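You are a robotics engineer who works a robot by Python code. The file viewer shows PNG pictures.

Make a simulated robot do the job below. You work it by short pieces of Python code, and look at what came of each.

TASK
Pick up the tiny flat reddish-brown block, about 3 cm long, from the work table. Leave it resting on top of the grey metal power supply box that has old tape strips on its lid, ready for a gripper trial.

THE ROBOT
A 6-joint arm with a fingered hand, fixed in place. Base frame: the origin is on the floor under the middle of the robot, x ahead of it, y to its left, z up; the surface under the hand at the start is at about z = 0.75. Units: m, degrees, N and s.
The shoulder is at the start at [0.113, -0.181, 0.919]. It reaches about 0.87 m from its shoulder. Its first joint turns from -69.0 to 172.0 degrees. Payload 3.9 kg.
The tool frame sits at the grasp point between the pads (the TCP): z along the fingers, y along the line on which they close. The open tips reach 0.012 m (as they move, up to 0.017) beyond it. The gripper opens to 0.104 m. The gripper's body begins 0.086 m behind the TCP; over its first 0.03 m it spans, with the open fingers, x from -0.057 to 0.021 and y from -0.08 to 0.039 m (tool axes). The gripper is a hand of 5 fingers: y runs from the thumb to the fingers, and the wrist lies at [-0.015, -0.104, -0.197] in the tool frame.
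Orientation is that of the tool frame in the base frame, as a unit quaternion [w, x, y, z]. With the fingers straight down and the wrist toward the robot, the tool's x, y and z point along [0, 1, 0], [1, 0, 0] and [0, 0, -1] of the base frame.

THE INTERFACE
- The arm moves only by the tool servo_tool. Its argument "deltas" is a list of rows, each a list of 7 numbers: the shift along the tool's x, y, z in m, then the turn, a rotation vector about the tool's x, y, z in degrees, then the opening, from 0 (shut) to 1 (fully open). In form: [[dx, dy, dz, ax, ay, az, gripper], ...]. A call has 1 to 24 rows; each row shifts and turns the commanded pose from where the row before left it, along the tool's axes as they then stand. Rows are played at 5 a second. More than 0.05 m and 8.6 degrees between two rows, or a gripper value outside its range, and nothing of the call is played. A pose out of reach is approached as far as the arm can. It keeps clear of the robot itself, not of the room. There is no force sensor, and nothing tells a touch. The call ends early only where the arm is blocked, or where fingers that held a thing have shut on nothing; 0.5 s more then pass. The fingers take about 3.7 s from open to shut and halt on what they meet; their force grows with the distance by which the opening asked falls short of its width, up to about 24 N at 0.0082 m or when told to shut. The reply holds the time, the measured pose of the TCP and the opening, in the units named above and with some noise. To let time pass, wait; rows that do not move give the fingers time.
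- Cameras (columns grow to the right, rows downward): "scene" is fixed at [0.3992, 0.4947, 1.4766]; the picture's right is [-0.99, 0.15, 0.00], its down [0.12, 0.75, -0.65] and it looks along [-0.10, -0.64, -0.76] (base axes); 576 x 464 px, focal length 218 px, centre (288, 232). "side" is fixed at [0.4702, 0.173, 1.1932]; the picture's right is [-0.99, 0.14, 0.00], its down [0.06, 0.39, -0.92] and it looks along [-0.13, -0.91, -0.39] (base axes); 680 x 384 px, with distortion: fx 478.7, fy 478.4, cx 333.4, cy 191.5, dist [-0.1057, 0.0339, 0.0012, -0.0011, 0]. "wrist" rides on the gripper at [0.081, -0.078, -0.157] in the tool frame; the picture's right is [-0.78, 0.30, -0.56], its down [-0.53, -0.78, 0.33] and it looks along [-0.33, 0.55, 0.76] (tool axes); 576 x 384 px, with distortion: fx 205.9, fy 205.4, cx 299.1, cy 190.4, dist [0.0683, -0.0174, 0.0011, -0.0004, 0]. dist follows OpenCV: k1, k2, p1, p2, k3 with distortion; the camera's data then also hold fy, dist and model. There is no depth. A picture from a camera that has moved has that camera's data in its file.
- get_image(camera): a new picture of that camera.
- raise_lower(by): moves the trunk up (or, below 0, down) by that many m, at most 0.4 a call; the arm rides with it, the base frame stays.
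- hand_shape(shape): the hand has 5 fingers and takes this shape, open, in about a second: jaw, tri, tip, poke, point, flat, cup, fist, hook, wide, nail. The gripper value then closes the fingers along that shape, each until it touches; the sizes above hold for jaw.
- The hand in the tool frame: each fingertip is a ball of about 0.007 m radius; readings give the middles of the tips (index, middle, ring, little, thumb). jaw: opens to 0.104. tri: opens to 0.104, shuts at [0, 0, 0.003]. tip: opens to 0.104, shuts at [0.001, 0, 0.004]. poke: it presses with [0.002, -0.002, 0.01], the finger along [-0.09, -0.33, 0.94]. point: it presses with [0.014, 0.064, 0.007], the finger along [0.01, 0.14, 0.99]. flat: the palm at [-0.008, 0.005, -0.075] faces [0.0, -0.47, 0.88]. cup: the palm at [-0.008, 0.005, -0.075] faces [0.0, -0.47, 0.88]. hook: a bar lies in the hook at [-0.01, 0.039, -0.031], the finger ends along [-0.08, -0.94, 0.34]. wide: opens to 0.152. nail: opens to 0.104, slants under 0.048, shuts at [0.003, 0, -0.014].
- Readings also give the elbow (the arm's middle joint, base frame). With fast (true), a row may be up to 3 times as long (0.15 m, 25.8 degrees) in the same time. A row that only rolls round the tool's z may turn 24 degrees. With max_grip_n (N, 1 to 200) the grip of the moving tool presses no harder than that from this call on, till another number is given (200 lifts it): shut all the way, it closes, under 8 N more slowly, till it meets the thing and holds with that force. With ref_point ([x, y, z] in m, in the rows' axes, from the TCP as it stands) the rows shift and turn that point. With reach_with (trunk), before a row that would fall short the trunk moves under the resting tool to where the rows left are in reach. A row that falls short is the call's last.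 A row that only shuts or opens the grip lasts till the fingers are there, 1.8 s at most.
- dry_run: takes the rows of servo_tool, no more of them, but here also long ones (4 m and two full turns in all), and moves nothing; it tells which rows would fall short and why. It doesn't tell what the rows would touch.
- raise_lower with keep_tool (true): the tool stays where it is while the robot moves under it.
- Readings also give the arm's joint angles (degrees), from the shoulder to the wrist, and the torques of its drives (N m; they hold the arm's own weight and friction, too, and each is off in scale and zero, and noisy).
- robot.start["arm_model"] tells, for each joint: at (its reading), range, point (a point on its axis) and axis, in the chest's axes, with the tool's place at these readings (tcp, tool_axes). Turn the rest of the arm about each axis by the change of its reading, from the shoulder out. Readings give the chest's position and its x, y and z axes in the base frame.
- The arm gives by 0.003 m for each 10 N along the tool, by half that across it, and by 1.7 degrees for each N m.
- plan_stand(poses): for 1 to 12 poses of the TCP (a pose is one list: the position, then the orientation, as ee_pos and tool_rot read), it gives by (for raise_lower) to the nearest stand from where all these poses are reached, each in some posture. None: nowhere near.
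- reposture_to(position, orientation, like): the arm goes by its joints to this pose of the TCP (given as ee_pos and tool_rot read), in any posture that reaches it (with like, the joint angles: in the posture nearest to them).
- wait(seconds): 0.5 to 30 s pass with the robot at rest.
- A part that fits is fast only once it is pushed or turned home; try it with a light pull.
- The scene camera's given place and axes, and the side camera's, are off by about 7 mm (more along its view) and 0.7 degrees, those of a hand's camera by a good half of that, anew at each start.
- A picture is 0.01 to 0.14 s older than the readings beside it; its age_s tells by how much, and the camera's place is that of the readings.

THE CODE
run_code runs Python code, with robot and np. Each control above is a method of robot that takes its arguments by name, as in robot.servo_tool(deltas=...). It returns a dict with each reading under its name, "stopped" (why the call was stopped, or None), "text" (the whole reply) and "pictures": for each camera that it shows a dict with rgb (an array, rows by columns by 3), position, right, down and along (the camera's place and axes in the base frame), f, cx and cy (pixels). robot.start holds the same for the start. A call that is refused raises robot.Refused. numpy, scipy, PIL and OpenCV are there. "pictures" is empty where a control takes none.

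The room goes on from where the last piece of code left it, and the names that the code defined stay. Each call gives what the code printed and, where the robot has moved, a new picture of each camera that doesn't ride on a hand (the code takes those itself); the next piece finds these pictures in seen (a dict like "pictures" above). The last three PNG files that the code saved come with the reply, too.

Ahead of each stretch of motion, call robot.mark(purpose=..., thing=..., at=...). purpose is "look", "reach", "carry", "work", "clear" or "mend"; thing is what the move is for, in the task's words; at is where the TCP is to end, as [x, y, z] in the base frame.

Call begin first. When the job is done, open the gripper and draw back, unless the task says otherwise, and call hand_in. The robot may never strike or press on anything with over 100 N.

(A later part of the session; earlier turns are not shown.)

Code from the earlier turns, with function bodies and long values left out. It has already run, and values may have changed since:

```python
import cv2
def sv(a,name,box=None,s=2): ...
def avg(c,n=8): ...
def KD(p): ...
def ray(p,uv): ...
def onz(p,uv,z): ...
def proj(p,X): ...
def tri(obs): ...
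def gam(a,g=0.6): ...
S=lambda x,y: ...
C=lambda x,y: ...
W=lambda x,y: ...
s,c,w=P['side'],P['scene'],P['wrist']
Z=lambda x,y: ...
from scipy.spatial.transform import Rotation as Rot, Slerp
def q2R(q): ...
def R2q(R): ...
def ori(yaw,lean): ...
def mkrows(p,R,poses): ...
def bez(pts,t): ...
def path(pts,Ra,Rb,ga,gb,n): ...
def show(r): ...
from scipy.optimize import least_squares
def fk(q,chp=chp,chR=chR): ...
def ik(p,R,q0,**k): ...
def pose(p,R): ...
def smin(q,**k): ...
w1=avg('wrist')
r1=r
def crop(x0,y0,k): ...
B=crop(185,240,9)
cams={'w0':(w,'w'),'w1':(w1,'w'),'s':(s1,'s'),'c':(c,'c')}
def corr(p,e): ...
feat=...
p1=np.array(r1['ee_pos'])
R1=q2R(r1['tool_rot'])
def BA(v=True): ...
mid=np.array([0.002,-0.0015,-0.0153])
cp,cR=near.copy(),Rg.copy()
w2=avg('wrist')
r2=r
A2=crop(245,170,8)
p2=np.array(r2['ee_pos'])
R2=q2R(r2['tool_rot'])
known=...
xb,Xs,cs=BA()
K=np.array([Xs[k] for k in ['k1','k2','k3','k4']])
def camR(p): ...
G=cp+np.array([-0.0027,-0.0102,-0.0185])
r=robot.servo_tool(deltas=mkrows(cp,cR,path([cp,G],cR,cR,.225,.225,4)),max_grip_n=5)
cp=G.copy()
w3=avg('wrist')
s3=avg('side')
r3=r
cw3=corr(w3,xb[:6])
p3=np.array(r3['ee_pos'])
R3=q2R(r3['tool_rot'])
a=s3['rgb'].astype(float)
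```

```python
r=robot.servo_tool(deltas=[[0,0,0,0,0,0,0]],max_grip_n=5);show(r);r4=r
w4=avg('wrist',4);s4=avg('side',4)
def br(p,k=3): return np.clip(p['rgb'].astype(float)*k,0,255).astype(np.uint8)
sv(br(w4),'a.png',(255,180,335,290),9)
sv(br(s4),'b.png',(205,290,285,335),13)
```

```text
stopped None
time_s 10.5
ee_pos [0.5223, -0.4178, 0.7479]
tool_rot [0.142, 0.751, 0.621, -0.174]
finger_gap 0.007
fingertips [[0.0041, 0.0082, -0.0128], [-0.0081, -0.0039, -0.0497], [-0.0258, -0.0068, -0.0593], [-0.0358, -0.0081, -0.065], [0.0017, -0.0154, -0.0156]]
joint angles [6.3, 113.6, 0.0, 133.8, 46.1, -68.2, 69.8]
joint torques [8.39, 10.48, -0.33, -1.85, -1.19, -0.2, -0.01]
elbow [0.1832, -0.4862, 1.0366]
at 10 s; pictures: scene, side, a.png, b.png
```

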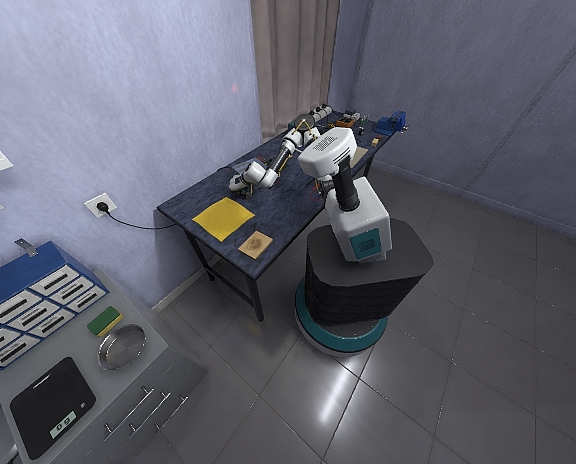

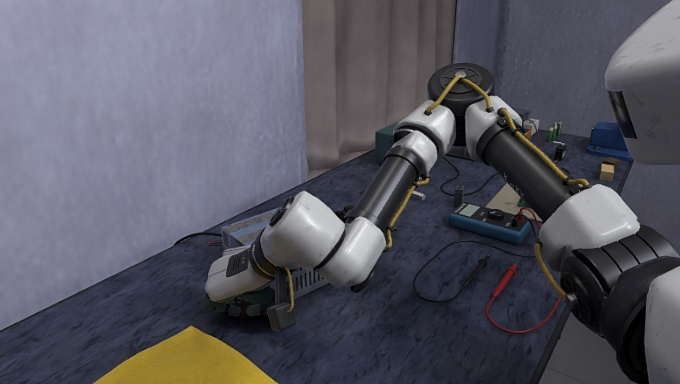

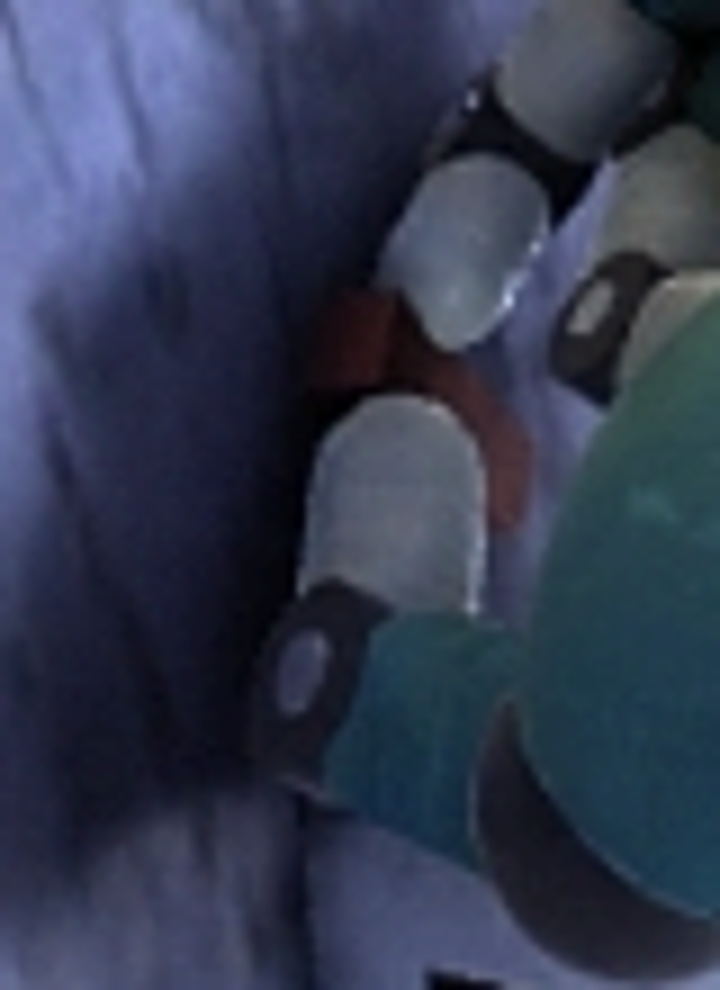

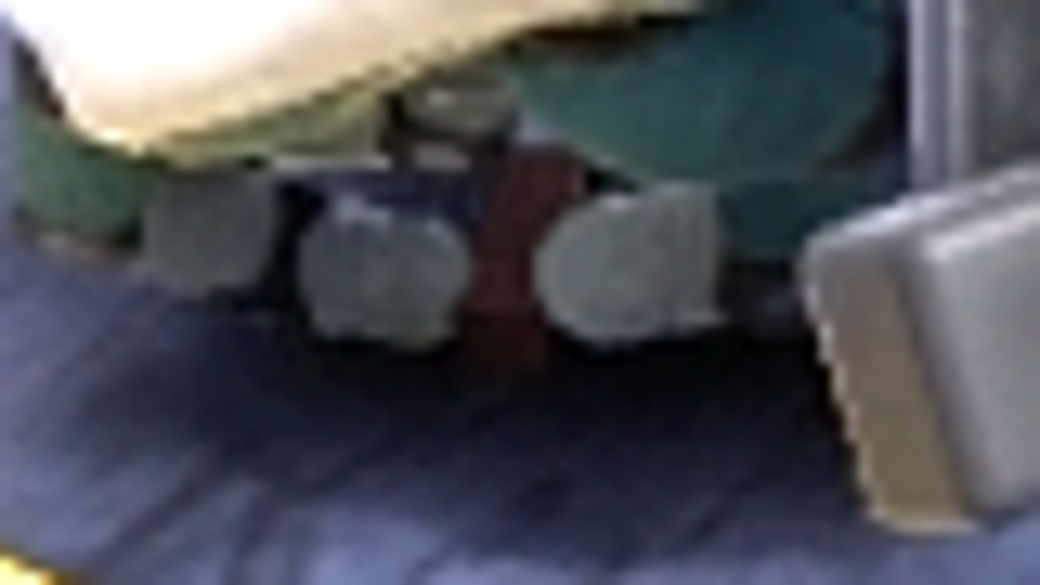

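```python
Rp=ori(-52,26);Mp=np.array([0.458,-0.503,0.8435]);Gp=Mp-Rp@mid
robot.mark(purpose='carry',thing='tiny flat reddish-brown block',at=Gp.tolist())
poses=[(cp+np.array([0,0.0012*i,0.008*i]),cR,0) for i in range(1,6)]
r=robot.servo_tool(deltas=mkrows(cp,cR,poses));show(r);r5=r
cp=poses[-1][0].copy();print(cp)
w5=avg('wrist');s5=avg('side')
sv(br(w5,2.2),'a.png',(255,180,335,290),9)
sv(br(s5,2.2),'b.png',(200,265,290,330),12)
```

```text
stopped None
time_s 12.0
ee_pos [0.522, -0.4151, 0.7858]
tool_rot [0.142, 0.751, 0.621, -0.174]
finger_gap 0.0062
fingertips [[0.0041, 0.0082, -0.0128], [-0.0074, -0.0033, -0.0547], [-0.0255, -0.0055, -0.0622], [-0.0361, -0.0071, -0.0671], [0.0029, -0.0146, -0.0144]]
joint angles [12.3, 118.2, 0.0, 134.4, 54.0, -67.4, 67.7]
joint torques [8.95, 10.48, -0.34, -2.99, -1.12, -0.28, -0.04]
elbow [0.1705, -0.4762, 1.0643]
[ 0.52353893 -0.4159586   0.78520228]
at 12 s; pictures: scene, side, a.png, b.png
```

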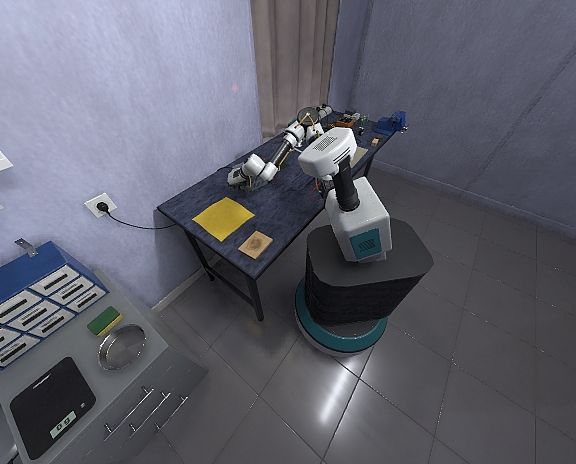

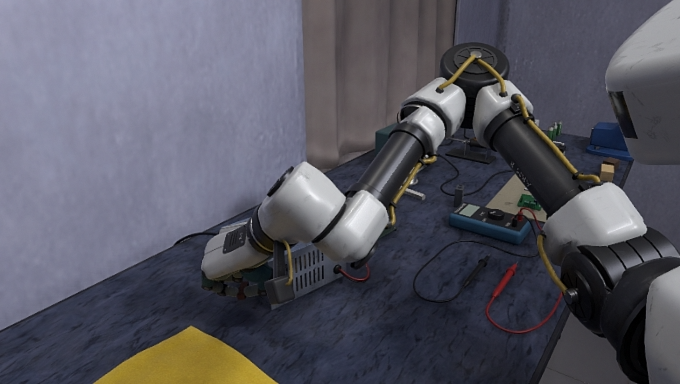

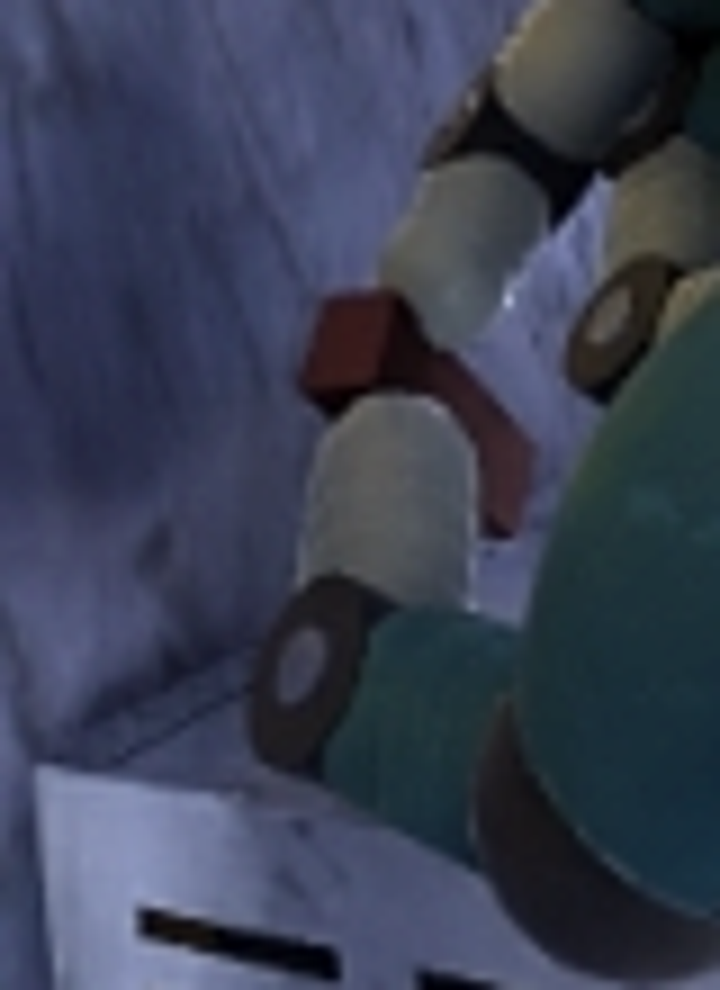

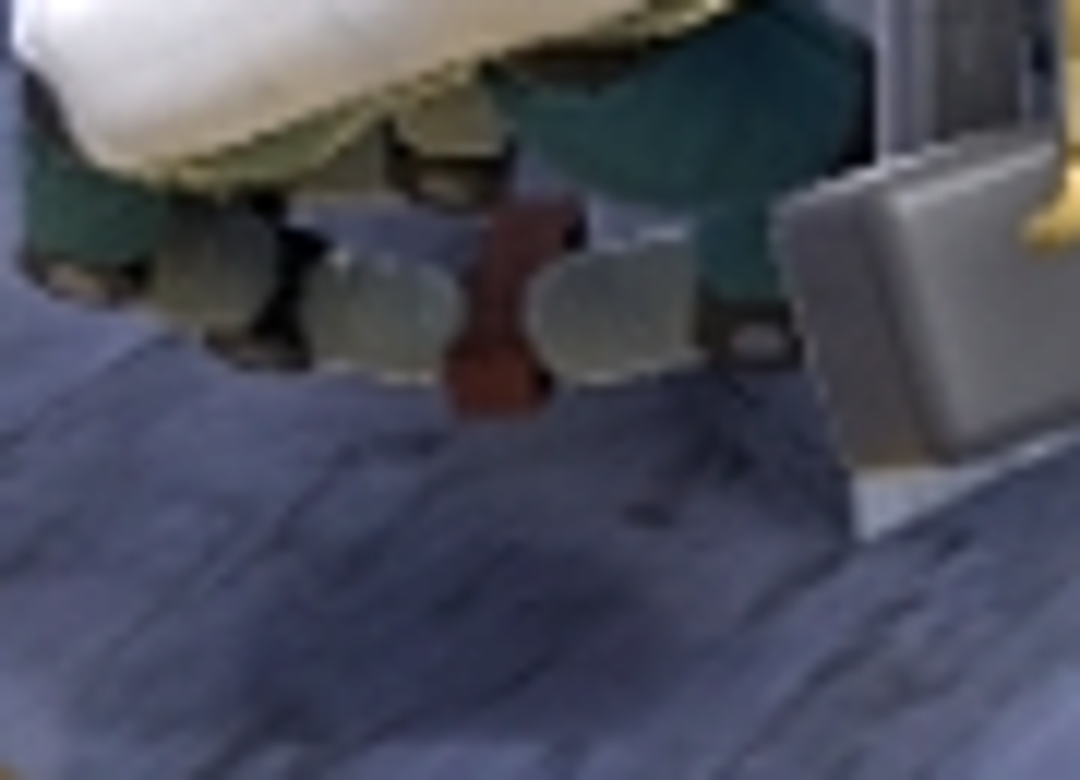

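```python
zl=0.8355
lid=np.array([onz(cs['s'],S(*u),zl) for u in [(442,462),(832,297),(575,162),(207,288)]]);print(lid.round(3),lid.mean(0))
Rp=ori(-54,26);Mp=np.array([0.461,-0.506,0]);Gp=Mp-Rp@mid
Gp[2]=0.7475+(zl-0.7522);print(Gp)
above=Gp+[0,0,0.009]
poses=path([cp,cp+[0.004,0.01,0.125],above+[0.005,0.008,0.05],above],cR,Rp,0,0,18)
q=np.array(r5['joint angles']);ok=True
for p_,R_,_ in poses:
    q,e=ik(p_,R_,q)
    cl=[]
    for v in [(-0.017,-0.003,0.004),(0.002,-0.038,-0.021),(0.002,0.03,-0.02)]:
        X=p_+R_@v;dxy=max(0,-cv2.pointPolygonTest((lid[:,:2]*1000).astype(np.float32),tuple(map(float,X[:2]*1000)),True))/1000
        cl.append(round(float(np.hypot(dxy,max(0,X[2]-zl))),3))
    print(p_.round(3),q.round(0),round(smin(q),2),cl);ok&=smin(q)>.1 and cl[0]>.006 and min(cl[1:])>.014
rows=mkrows(cp,cR,poses)
t=robot.dry_run(deltas=mkrows(cp,cR,poses+[(Gp-[0,0,.004],Rp,0)]))['text'];print(t,ok)
if ok and 'every row' in t:
    robot.mark(purpose='carry',thing='tiny flat reddish-brown block',at=Gp.tolist())
    r=robot.servo_tool(deltas=rows);show(r);r6=r
    cp,cR=above.copy(),Rp.copy();print(cp)
    w6=avg('wrist');s6=avg('side')
    sv(br(w6,1.5),'a.png',(255,180,335,290),9)
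    sv(br(s6,1.8),'b.png',(210,170,370,290),7)
    sv(gam(w6['rgb'],.8),'c.png',None,2)
```

```text
[[ 0.482 -0.416  0.836]
 [ 0.357 -0.498  0.836]
 [ 0.43  -0.614  0.836]
 [ 0.555 -0.533  0.836]] [ 0.45594792 -0.51537894  0.8355    ]
[ 0.45500126 -0.51221244  0.8308    ]
[ 0.524 -0.416  0.789] [ 11. 119.  -0. 133.  54. -67.  68.] 0.2 [0.022, 0.02, 0.065]
[ 0.524 -0.415  0.798] [ 12. 121.   0. 133.  56. -66.  69.] 0.21 [0.022, 0.021, 0.065]
[ 0.523 -0.415  0.811] [ 13. 124.   0. 133.  60. -65.  70.] 0.22 [0.021, 0.022, 0.064]
[ 0.522 -0.417  0.826] [ 15. 128.  -0. 132.  64. -65.  70.] 0.23 [0.019, 0.023, 0.062]
[ 0.519 -0.421  0.841] [ 16. 131.   0. 131.  68. -65.  71.] 0.23 [0.017, 0.03, 0.061]
[ 0.515 -0.427  0.855] [ 18. 133.   0. 130.  72. -66.  71.] 0.24 [0.024, 0.04, 0.061]
[ 0.508 -0.435  0.866] [ 19. 133.  -0. 129.  75. -68.  71.] 0.24 [0.035, 0.049, 0.061]
[ 0.501 -0.446  0.874] [ 20. 133.   0. 128.  77. -71.  71.] 0.24 [0.042, 0.057, 0.061]
[ 0.493 -0.457  0.878] [ 21. 131.   0. 127.  77. -74.  71.] 0.23 [0.046, 0.061, 0.061]
[ 0.484 -0.47   0.879] [ 22. 128.  -0. 126.  77. -78.  71.] 0.23 [0.047, 0.061, 0.06]
[ 0.476 -0.481  0.876] [ 23. 125.   0. 126.  76. -83.  72.] 0.22 [0.044, 0.058, 0.057]
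[ 0.469 -0.491  0.871] [ 23. 122.   0. 125.  75. -86.  73.] 0.21 [0.039, 0.053, 0.052]
[ 0.464 -0.499  0.864] [ 23. 120.  -0. 125.  73. -89.  75.] 0.2 [0.033, 0.047, 0.046]
[ 0.46  -0.505  0.857] [ 22. 118.  -0. 124.  73. -91.  77.] 0.19 [0.025, 0.04, 0.039]
[ 0.457 -0.509  0.85 ] [ 21. 118.  -0. 124.  72. -93.  78.] 0.19 [0.019, 0.033, 0.032]
[ 0.456 -0.511  0.845] [ 20. 117.  -0. 124.  72. -93.  80.] 0.19 [0.013, 0.027, 0.026]
[ 0.455 -0.512  0.841] [ 20. 118.  -0. 123.  72. -93.  81.] 0.19 [0.009, 0.024, 0.023]
[ 0.455 -0.512  0.84 ] [ 19. 118.   0. 123.  72. -93.  81.] 0.19 [0.008, 0.022, 0.021]
every row is in reach
fingertips at the last pose, as now bent (base frame): [[0.467, -0.511, 0.839], [0.466, -0.497, 0.882], [0.455, -0.502, 0.896], [0.448, -0.506, 0.905], [0.454, -0.493, 0.841]] True
stopped None
time_s 15.8
ee_pos [0.4552, -0.5094, 0.8411]
tool_rot [0.068, 0.926, 0.302, -0.216]
finger_gap 0.0059
fingertips [[0.0041, 0.0082, -0.0128], [-0.0083, -0.0031, -0.057], [-0.0249, -0.0051, -0.0647], [-0.0366, -0.0055, -0.0689], [0.002, -0.0147, -0.0149]]
joint angles [20.4, 118.9, 0.0, 124.0, 73.7, -93.3, 81.5]
joint torques [7.55, 12.91, -0.33, -3.62, -1.24, -0.29, 0.03]
elbow [0.1526, -0.4712, 1.0786]
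[ 0.45500126 -0.51221244  0.8398    ]
at 16 s; pictures: scene, side, a.png, b.png, c.png
```

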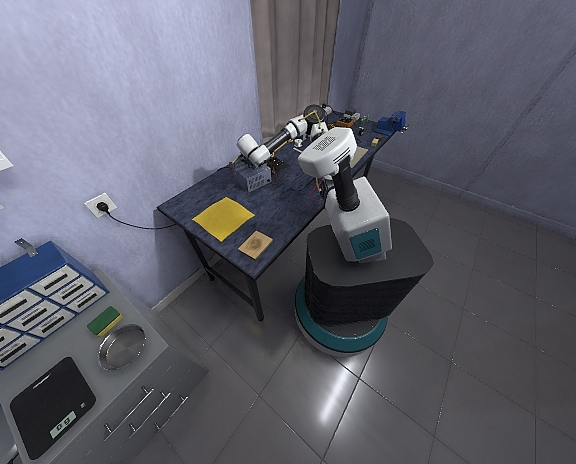

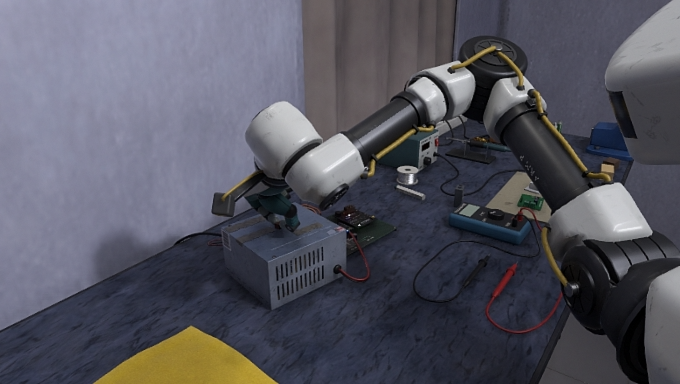

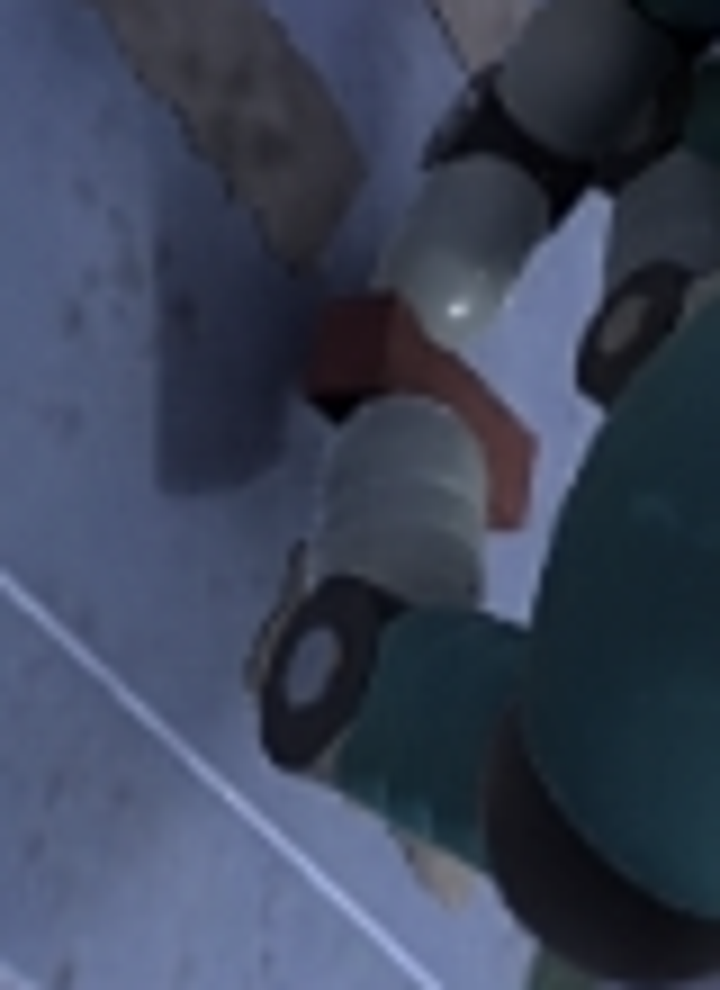

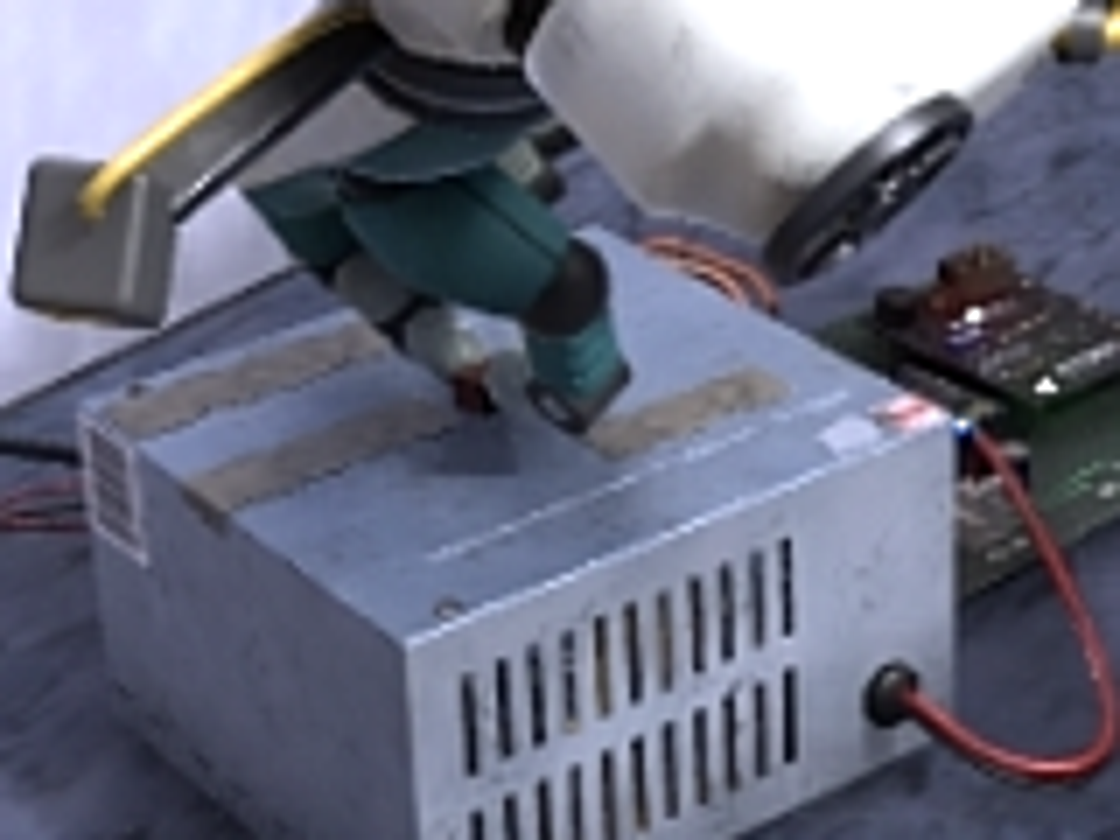

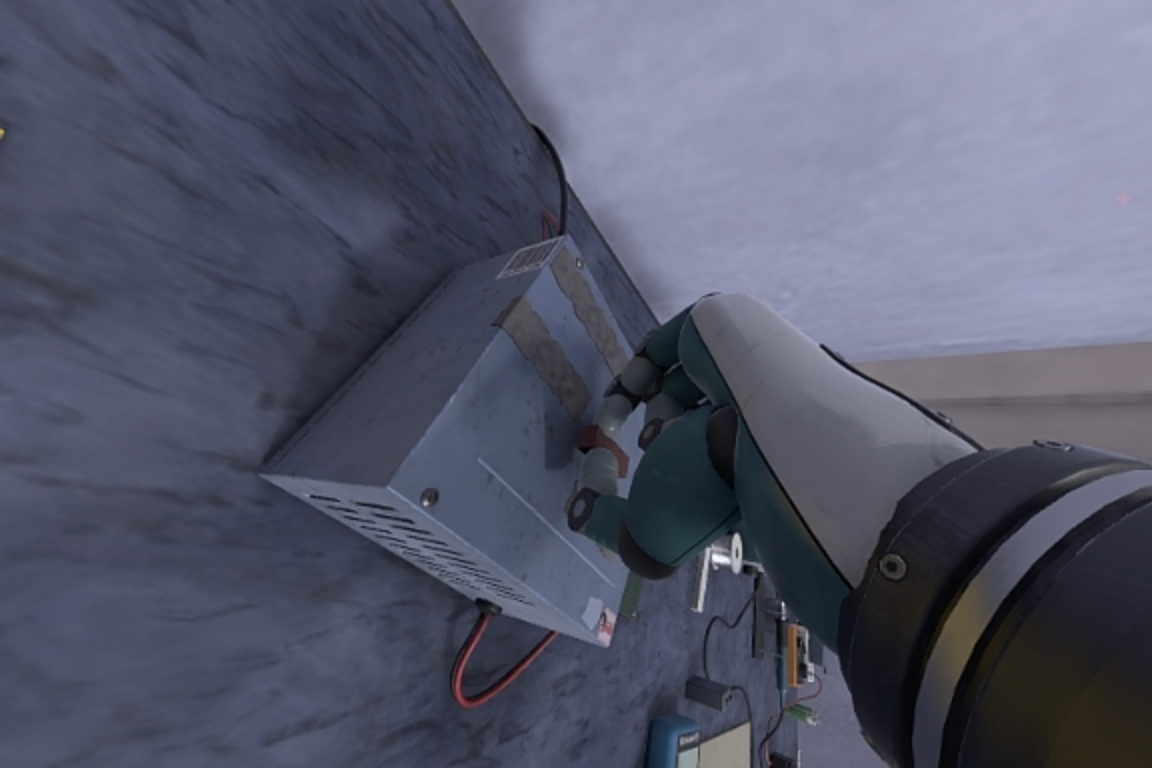

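```python
cams['w6']=(w6,'w')
feat['bb'][1]['w6']=W(259,474);feat['bt'][1]['w6']=W(388,487);feat['screw'][1]['w6']=W(429,497)
feat['btr']=(None,{'w6':W(608,647),'s':S(832,297)});feat['btl']=(None,{'w6':W(569,234),'s':S(207,288)})
E=crop(210,170,7);F=crop(255,180,9)
feat['scr']=(None,{'w6':W(478,458),'s':E(428,560)})
xb,Xs,cs=BA()
zl=np.mean([Xs[k][2] for k in ['bt','btr','btl','scr']]+[Xs['screw'][2]-.001,Xs['screw2'][2]-.001]);print('lid',zl,zl-xb[18])
print('block bottom corner',tri([(cs['w6'],F(308,394)),(cs['s'],E(482,416))]))
dz=r6['ee_pos'][2]-(0.7479+zl-xb[18]);print(dz)
assert 0.006<dz<0.014
Gp=cp-[0,0,dz+0.0005]
robot.mark(purpose='carry',thing='tiny flat reddish-brown block',at=Gp.tolist())
r=robot.servo_tool(deltas=mkrows(cp,cR,path([cp,Gp],cR,cR,0,0,3)));show(r);r7=r
cp=Gp.copy();print(cp)
w7=avg('wrist');s7=avg('side')
sv(br(w7,1.5),'a.png',(255,180,335,290),9)
sv(br(s7,1.8),'b.png',(250,195,320,250),14)
```

```text
cost 22.394925978604377 table 0.752643637348231 0.0012119341428043287 [ 0.0016  0.0035 -0.0053 -0.0029  0.0002  0.0026 -0.0007 -0.0003 -0.0001
  0.0002 -0.0024  0.002  -0.0022  0.0009 -0.0087  0.0004 -0.0076 -0.0113]
cl1 [ 0.5962 -0.3917  0.7558] [0.0013 0.0017 0.0014] {'w0': [-0.0, 0.1], 'w1': [-0.2, 0.1], 's': [-0.4, 0.1], 'c': [-0.1, 0.3], 'w2': [0.0, 0.1]}
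cl2 [ 0.4547 -0.2419  0.7545] [0.001  0.0011 0.0015] {'w0': [0.6, -0.2], 'w1': [-0.1, 0.0], 'c': [-0.1, -0.0]}
cl3 [ 0.6031 -0.1011  0.7545] [0.0025 0.0019 0.0015] {'w0': [-0.0, -0.0], 'c': [-0.0, -0.1]}
cl4 [ 0.7455 -0.251   0.7548] [0.0028 0.0018 0.0015] {'w0': [-0.1, 0.1], 'w1': [0.1, 0.0], 'c': [0.0, 0.6]}
tab [ 0.928  -0.3653  0.7524] [0.004  0.0028 0.0015] {'w0': [-0.4, -0.2], 'w1': [0.1, 0.2], 'c': [-0.0, -0.1]}
bb [ 0.4804 -0.4169  0.7525] [0.0007 0.0012 0.0012] {'w0': [-0.1, 0.4], 'w1': [0.0, -0.1], 's': [0.0, -0.3], 'c': [0.2, 0.1], 'w6': [-0.1, -0.0]}
bt [ 0.4808 -0.4172  0.8364] [0.0007 0.0012 0.0009] {'w0': [0.3, -0.5], 's': [-0.2, -0.7], 'c': [-0.4, -0.2], 'w2': [-0.2, 0.7], 'w6': [-0.2, -0.2]}
bbr [ 0.3551 -0.4954  0.7529] [0.0012 0.0019 0.0014] {'w0': [-0.3, 0.2], 's': [-0.3, 0.1], 'c': [0.3, -0.3]}
screw [ 0.4718 -0.4275  0.8374] [0.0006 0.0012 0.0009] {'w1': [0.3, -0.0], 's': [0.1, 0.1], 'w2': [-0.2, -0.1], 'w6': [0.1, 0.1]}
screw2 [ 0.4378 -0.6023  0.8379] [0.001  0.0037 0.0014] {'w1': [0.0, -0.0], 's': [0.3, 0.0], 'w2': [0.1, -0.1]}
pcb [ 0.2345 -0.6335  0.7593] [0.0014 0.003  0.003 ] {'s': [-0.1, -0.0], 'w0': [-0.1, 0.0]}
k1 [ 0.5274 -0.4024  0.7596] [0.0012 0.0028 0.0023] {'w1': [0.1, 0.1], 's': [0.2, 0.4], 'w2': [0.1, -0.1]}
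k2 [ 0.5168 -0.4008  0.7614] [0.0012 0.0033 0.0026] {'w1': [0.0, -0.4], 's': [-0.2, 0.0], 'w2': [-0.0, 0.5]}
k3 [ 0.5182 -0.4333  0.7608] [0.0012 0.0035 0.0027] {'w1': [0.1, 0.0], 's': [0.0, 0.1]}
k4 [ 0.5293 -0.4343  0.7599] [0.0012 0.0033 0.0024] {'w1': [0.2, 0.2], 's': [0.2, 0.3], 'w2': [0.0, -0.1]}
k1b [ 0.527  -0.402   0.7522] [0.001  0.002  0.0016] {'w1': [-0.4, 0.1], 's': [0.6, -0.0], 'w2': [0.4, -0.6]}
k2b [ 0.5173 -0.402   0.7525] [0.0008 0.0018 0.0015] {'w1': [-0.3, -0.2], 's': [-0.1, -0.2], 'w2': [0.1, 0.1]}
tj [ 0.4707 -0.3478  0.8542] [0.001 0.003 0.002] {'w1': [0.0, 0.0], 's': [0.0, 0.0]}
btr [ 0.3554 -0.4953  0.8375] [0.0014 0.0016 0.0014] {'w6': [0.1, 0.0], 's': [-0.0, 0.2]}
btl [ 0.555  -0.5371  0.8348] [0.0016 0.0082 0.005 ] {'w6': [-0.0, 0.1], 's': [-0.2, -0.1]}
scr [ 0.4755 -0.4482  0.8376] [0.0008 0.0018 0.0017] {'w6': [-0.1, -0.1], 's': [0.2, -0.2]}
[ 0.5333 -0.3527  0.8515] {'w1': [-0.3, -0.3], 's': [0.8, 0.3]}
[ 0.4952 -0.3548  0.8532] {'w1': [0.6, -1.6], 's': [-1.8, 0.1]}
[ 0.5445 -0.4051  0.7767] {'w2': [0.4, 0.9], 's': [1.2, -0.1]}
[ 0.5074 -0.3978  0.7778] {'w2': [0.1, 0.1], 's': [-1.0, 0.0]}
lid 0.8365891902780858 0.08394555292985473
block bottom corner (array([ 0.4622, -0.4896,  0.8492]), [array([-0.3, -0.1]), array([ 0.1, -0.2])])
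0.009254447070145222
stopped None
time_s 16.6
ee_pos [0.4556, -0.5106, 0.8346]
tool_rot [0.07, 0.926, 0.303, -0.215]
finger_gap 0.006
fingertips [[0.0041, 0.0082, -0.0128], [-0.0083, -0.0031, -0.057], [-0.0249, -0.0051, -0.0647], [-0.0366, -0.0055, -0.0689], [0.002, -0.0147, -0.0149]]
joint angles [19.5, 117.8, 0.0, 124.4, 72.4, -93.5, 82.3]
joint torques [6.66, 11.14, -0.32, -2.47, -0.96, -0.22, 0.03]
elbow [0.1539, -0.4733, 1.0705]
[ 0.45500126 -0.51221244  0.83004555]
at 17 s; pictures: scene, side, a.png, b.png
```

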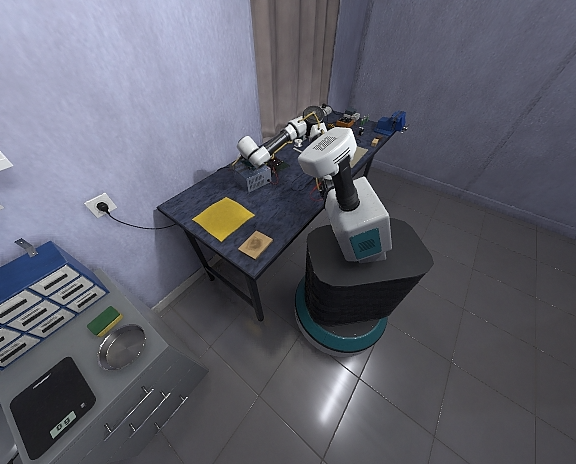

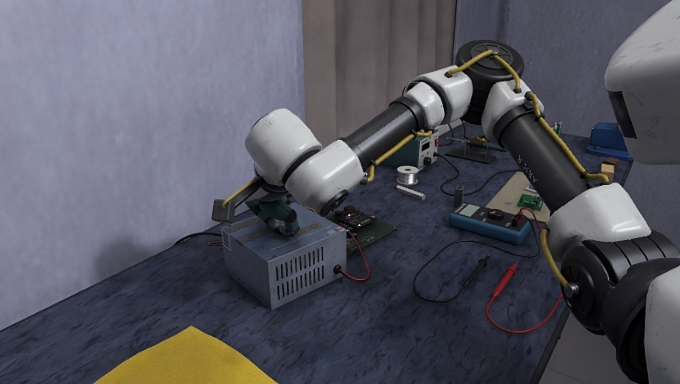

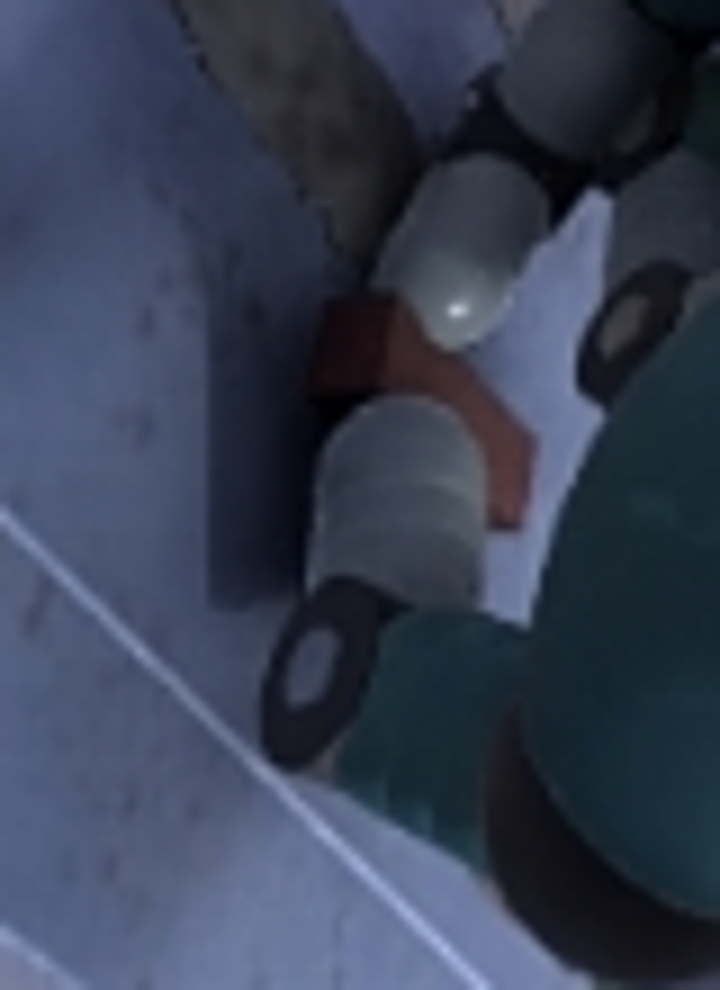

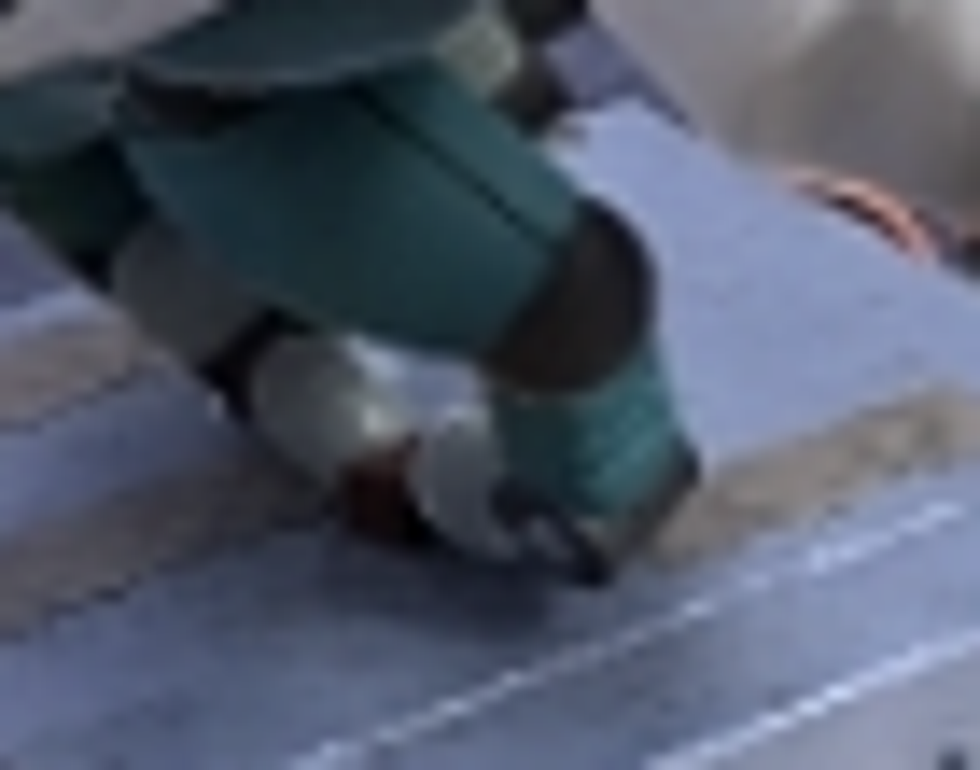

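```python
def Jp(q):
    a=fk(q)[0];J=[]
    for i in [0,1,3,4,5,6]:
        d=np.array(q,float);d[i]+=.01;J.append((fk(d)[0]-a)/np.radians(.01))
    return np.array(J)
for ra,rb in [(r2,r3),(r6,r7)]:
    dt=(np.array(rb['joint torques'])-ra['joint torques'])[[0,1,3,4,5,6]];J=Jp(rb['joint angles'])
    print(dt.round(2),(-J[:,2]).round(2),np.linalg.lstsq(-J,dt,rcond=None)[0].round(1))
print(w7['position']-w6['position'])
g6=cv2.cvtColor(w6['rgb'],cv2.COLOR_RGB2GRAY);g7=cv2.cvtColor(w7['rgb'],cv2.COLOR_RGB2GRAY)
nm=['bb','bt','screw','btr','btl','scr']
u6=np.array([feat[n][1]['w6'] for n in nm],np.float32)
g7n=np.clip(g7*(g6.mean()/g7.mean()),0,255).astype(np.uint8)
u7,st,_=cv2.calcOpticalFlowPyrLK(g6,g7n,u6[:,None],None,winSize=(11,11),maxLevel=1);print((u7[:,0]-u6).round(1))
XX=np.array([Xs[n] for n in nm])
f=lambda t:((proj(cs['w6'],XX-t)-proj(cs['w6'],XX))-(u7[:,0]-u6)).ravel()
o=least_squares(f,np.zeros(3),loss='soft_l1');print(o.x,o.fun.round(1))
cw7=dict(cs['w6']);cw7['position']=cw7['position']+o.x
H=crop(250,195,14)
print('corner',tri([(cw7,F(308,394)),(cs['s'],H(385,548))]), tri([(cw7,F(330,300)),(cs['s'],H(347,523))]))
# held block's near bottom corner, from where it sat in the hand at the grasp
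o4,d4=ray(corr(w4,xb[:6]),F(308,390));L=(xb[18]-o4[2])/d4[2];o7,d7=ray(cw7,F(308,394));print(L,o7+L*d7,zl)
sv(np.hstack([br(p,k)[200:260,275:325] for p,k in [(w4,3),(w6,1.8),(w7,1.8)]]),'a.png',None,9)
```

```text
[-0.96  1.27  0.66 -0.02  0.18  0.07] [-0.41 -0.22  0.12  0.15  0.05  0.01] [ 1.6 -0.9 -0.2]
[-0.89 -1.77  1.15  0.28  0.07  0.  ] [-0.34 -0.32  0.14  0.15  0.07  0.01] [ 0.3 -1.6  3.5]
[ 0.0006  0.0002 -0.0095]
[[ 4.9  0.9]
 [ 9.1  1.4]
 [ 9.2  1.5]
 [ 7.5  2.7]
 [ 6.1 -2.3]
 [17.1 29.6]]
[ 3.36469758e-04 -4.36498582e-05 -8.57675332e-03] [  0.2   0.1   0.2   0.2   0.    0.2   0.2   0.3   1.1   0.4  -8.3 -28.7]
corner (array([ 0.4646, -0.4852,  0.8439]), [array([-0.7, -0.2]), array([ 0.1, -0.3])]) (array([ 0.4689, -0.4976,  0.84  ]), [array([0.2, 0. ]), array([-0. ,  0.1])])
0.18316309073267525 [ 0.46069765 -0.49360039  0.83788652] 0.8365891902780858
at 17 s; pictures: a.png
```

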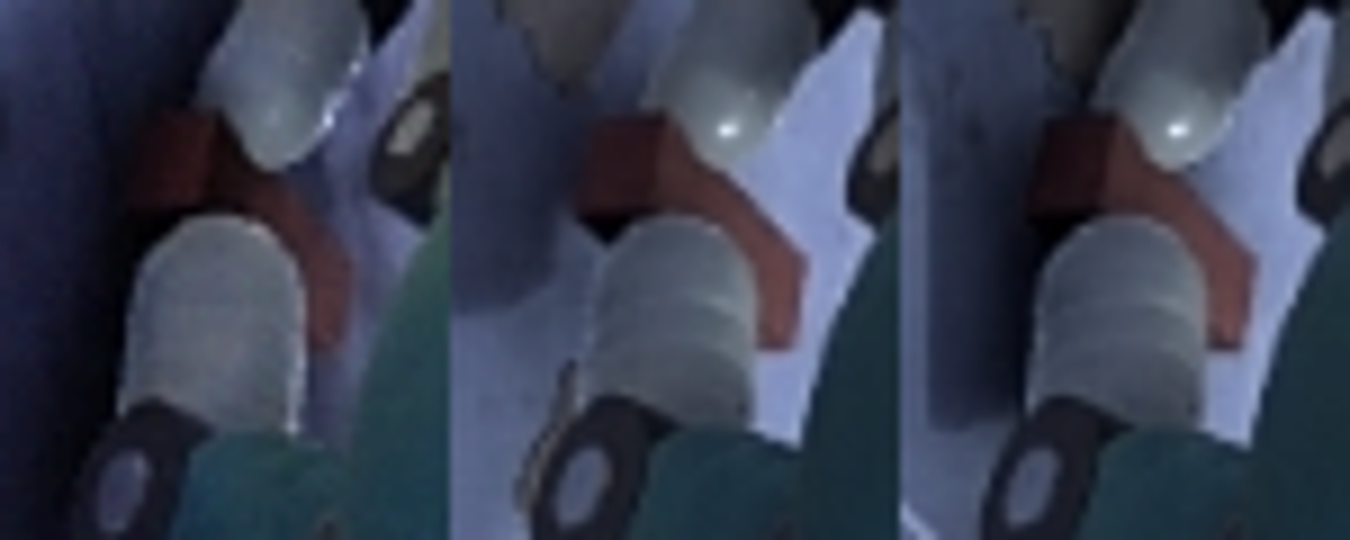

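```python
end=cp+np.array([-0.03,0.07,0.16])
ps=path([cp,cp+[0.003,0.003,0.10],end],cR,cR,0.27,1,14)
ps=[(p_,R_,float(np.interp(i,[1,13],[0.27,1]))) for i,(p_,R_,g_) in enumerate(ps)]
rows=mkrows(cp,cR,[(cp,cR,0.27)]+ps)
t=robot.dry_run(deltas=rows)['text'];print(t);assert 'every row' in t
robot.mark(purpose='clear',thing='tiny flat reddish-brown block',at=end.tolist())
r=robot.servo_tool(deltas=rows);show(r);cp=end
w8=avg('wrist');s8=avg('side')
sv(br(s8,1.6),'a.png',(180,170,420,350),5)
sv(gam(w8['rgb'],.8),'b.png',None,2)
sv(np.clip(np.abs(s8['rgb'].astype(float)-s['rgb'])*4,0,255).astype(np.uint8),'c.png',None,2)
```

```text
would fall short: row 12, 13, 14 (row 12: joint 2 at its end (1 is at the shoulder); short by 0.009 m and 0.0 degrees; the last pose is in reach with the trunk moved by 0.05 m; with reach_with the robot looks for a place from which the rows are in reach)
fingertips at the last pose, as now bent (base frame): [[0.437, -0.441, 1.002], [0.437, -0.427, 1.047], [0.426, -0.432, 1.061], [0.419, -0.436, 1.071], [0.423, -0.423, 1.005]]
Traceback (most recent call last):
  File "code20", line 6, in <module>
    t=robot.dry_run(deltas=rows)['text'];print(t);assert 'every row' in t
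                                                         ^^^^^^^^^^^^^^^^
AssertionError
at 17 s; pictures: scene, side
```

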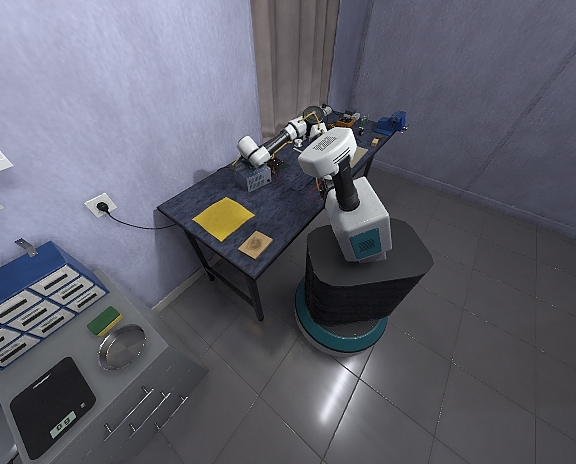

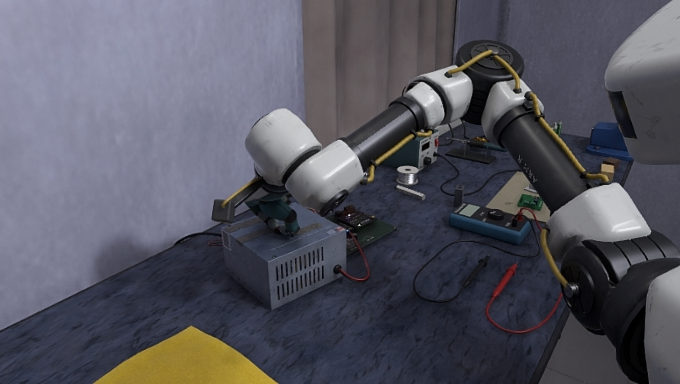

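```python
end=cp+np.array([-0.025,0.04,0.15]);Re=ori(-48,18)
ps=path([cp,cp+[0.003,0.003,0.10],end],cR,Re,0.27,1,14)
ps=[(p_,R_,float(np.interp(i,[1,13],[0.27,1]))) for i,(p_,R_,g_) in enumerate(ps)]
q=np.array(r7['joint angles'])
for p_,R_,_ in ps: q,e=ik(p_,R_,q);assert smin(q)>.12
print(q.round(0))
rows=mkrows(cp,cR,[(cp,cR,0.27)]+ps);rows[0]=[0,0,0,0,0,0,0.27]
t=robot.dry_run(deltas=rows)['text'];print(t);assert 'every row' in t
robot.mark(purpose='clear',thing='tiny flat reddish-brown block',at=end.tolist())
r=robot.servo_tool(deltas=rows);show(r);cp,cR=end,Re
w8=avg('wrist');s8=avg('side')
sv(br(s8,1.6),'a.png',(180,170,420,350),5)
sv(gam(w8['rgb'],.8),'b.png',None,2)
sv(np.clip(np.abs(s8['rgb'].astype(float)-s['rgb'])*4,0,255).astype(np.uint8),'c.png',None,2)
```

```text
[ 38. 135.  -0. 121.  96. -85.  69.]
every row is in reach
fingertips at the last pose, as now bent (base frame): [[0.441, -0.47, 0.994], [0.435, -0.461, 1.039], [0.423, -0.469, 1.051], [0.415, -0.474, 1.06], [0.425, -0.455, 0.996]]
stopped None
time_s 20.6
ee_pos [0.4299, -0.47, 0.982]
tool_rot [0.057, 0.922, 0.353, -0.147]
finger_gap 0.0936
fingertips [[0.0005, 0.0573, 0.0024], [-0.0077, -0.0034, -0.0471], [-0.0263, -0.007, -0.0557], [-0.0358, -0.0082, -0.062], [-0.0002, -0.0602, 0.0022]]
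joint angles [38.0, 137.6, 0.0, 121.5, 97.4, -84.0, 68.6]
joint torques [4.77, 9.97, -0.37, -5.72, -1.29, -0.07, -0.05]
elbow [0.0777, -0.4037, 1.1626]
at 26 s; pictures: scene, side, a.png, b.png, c.png
```

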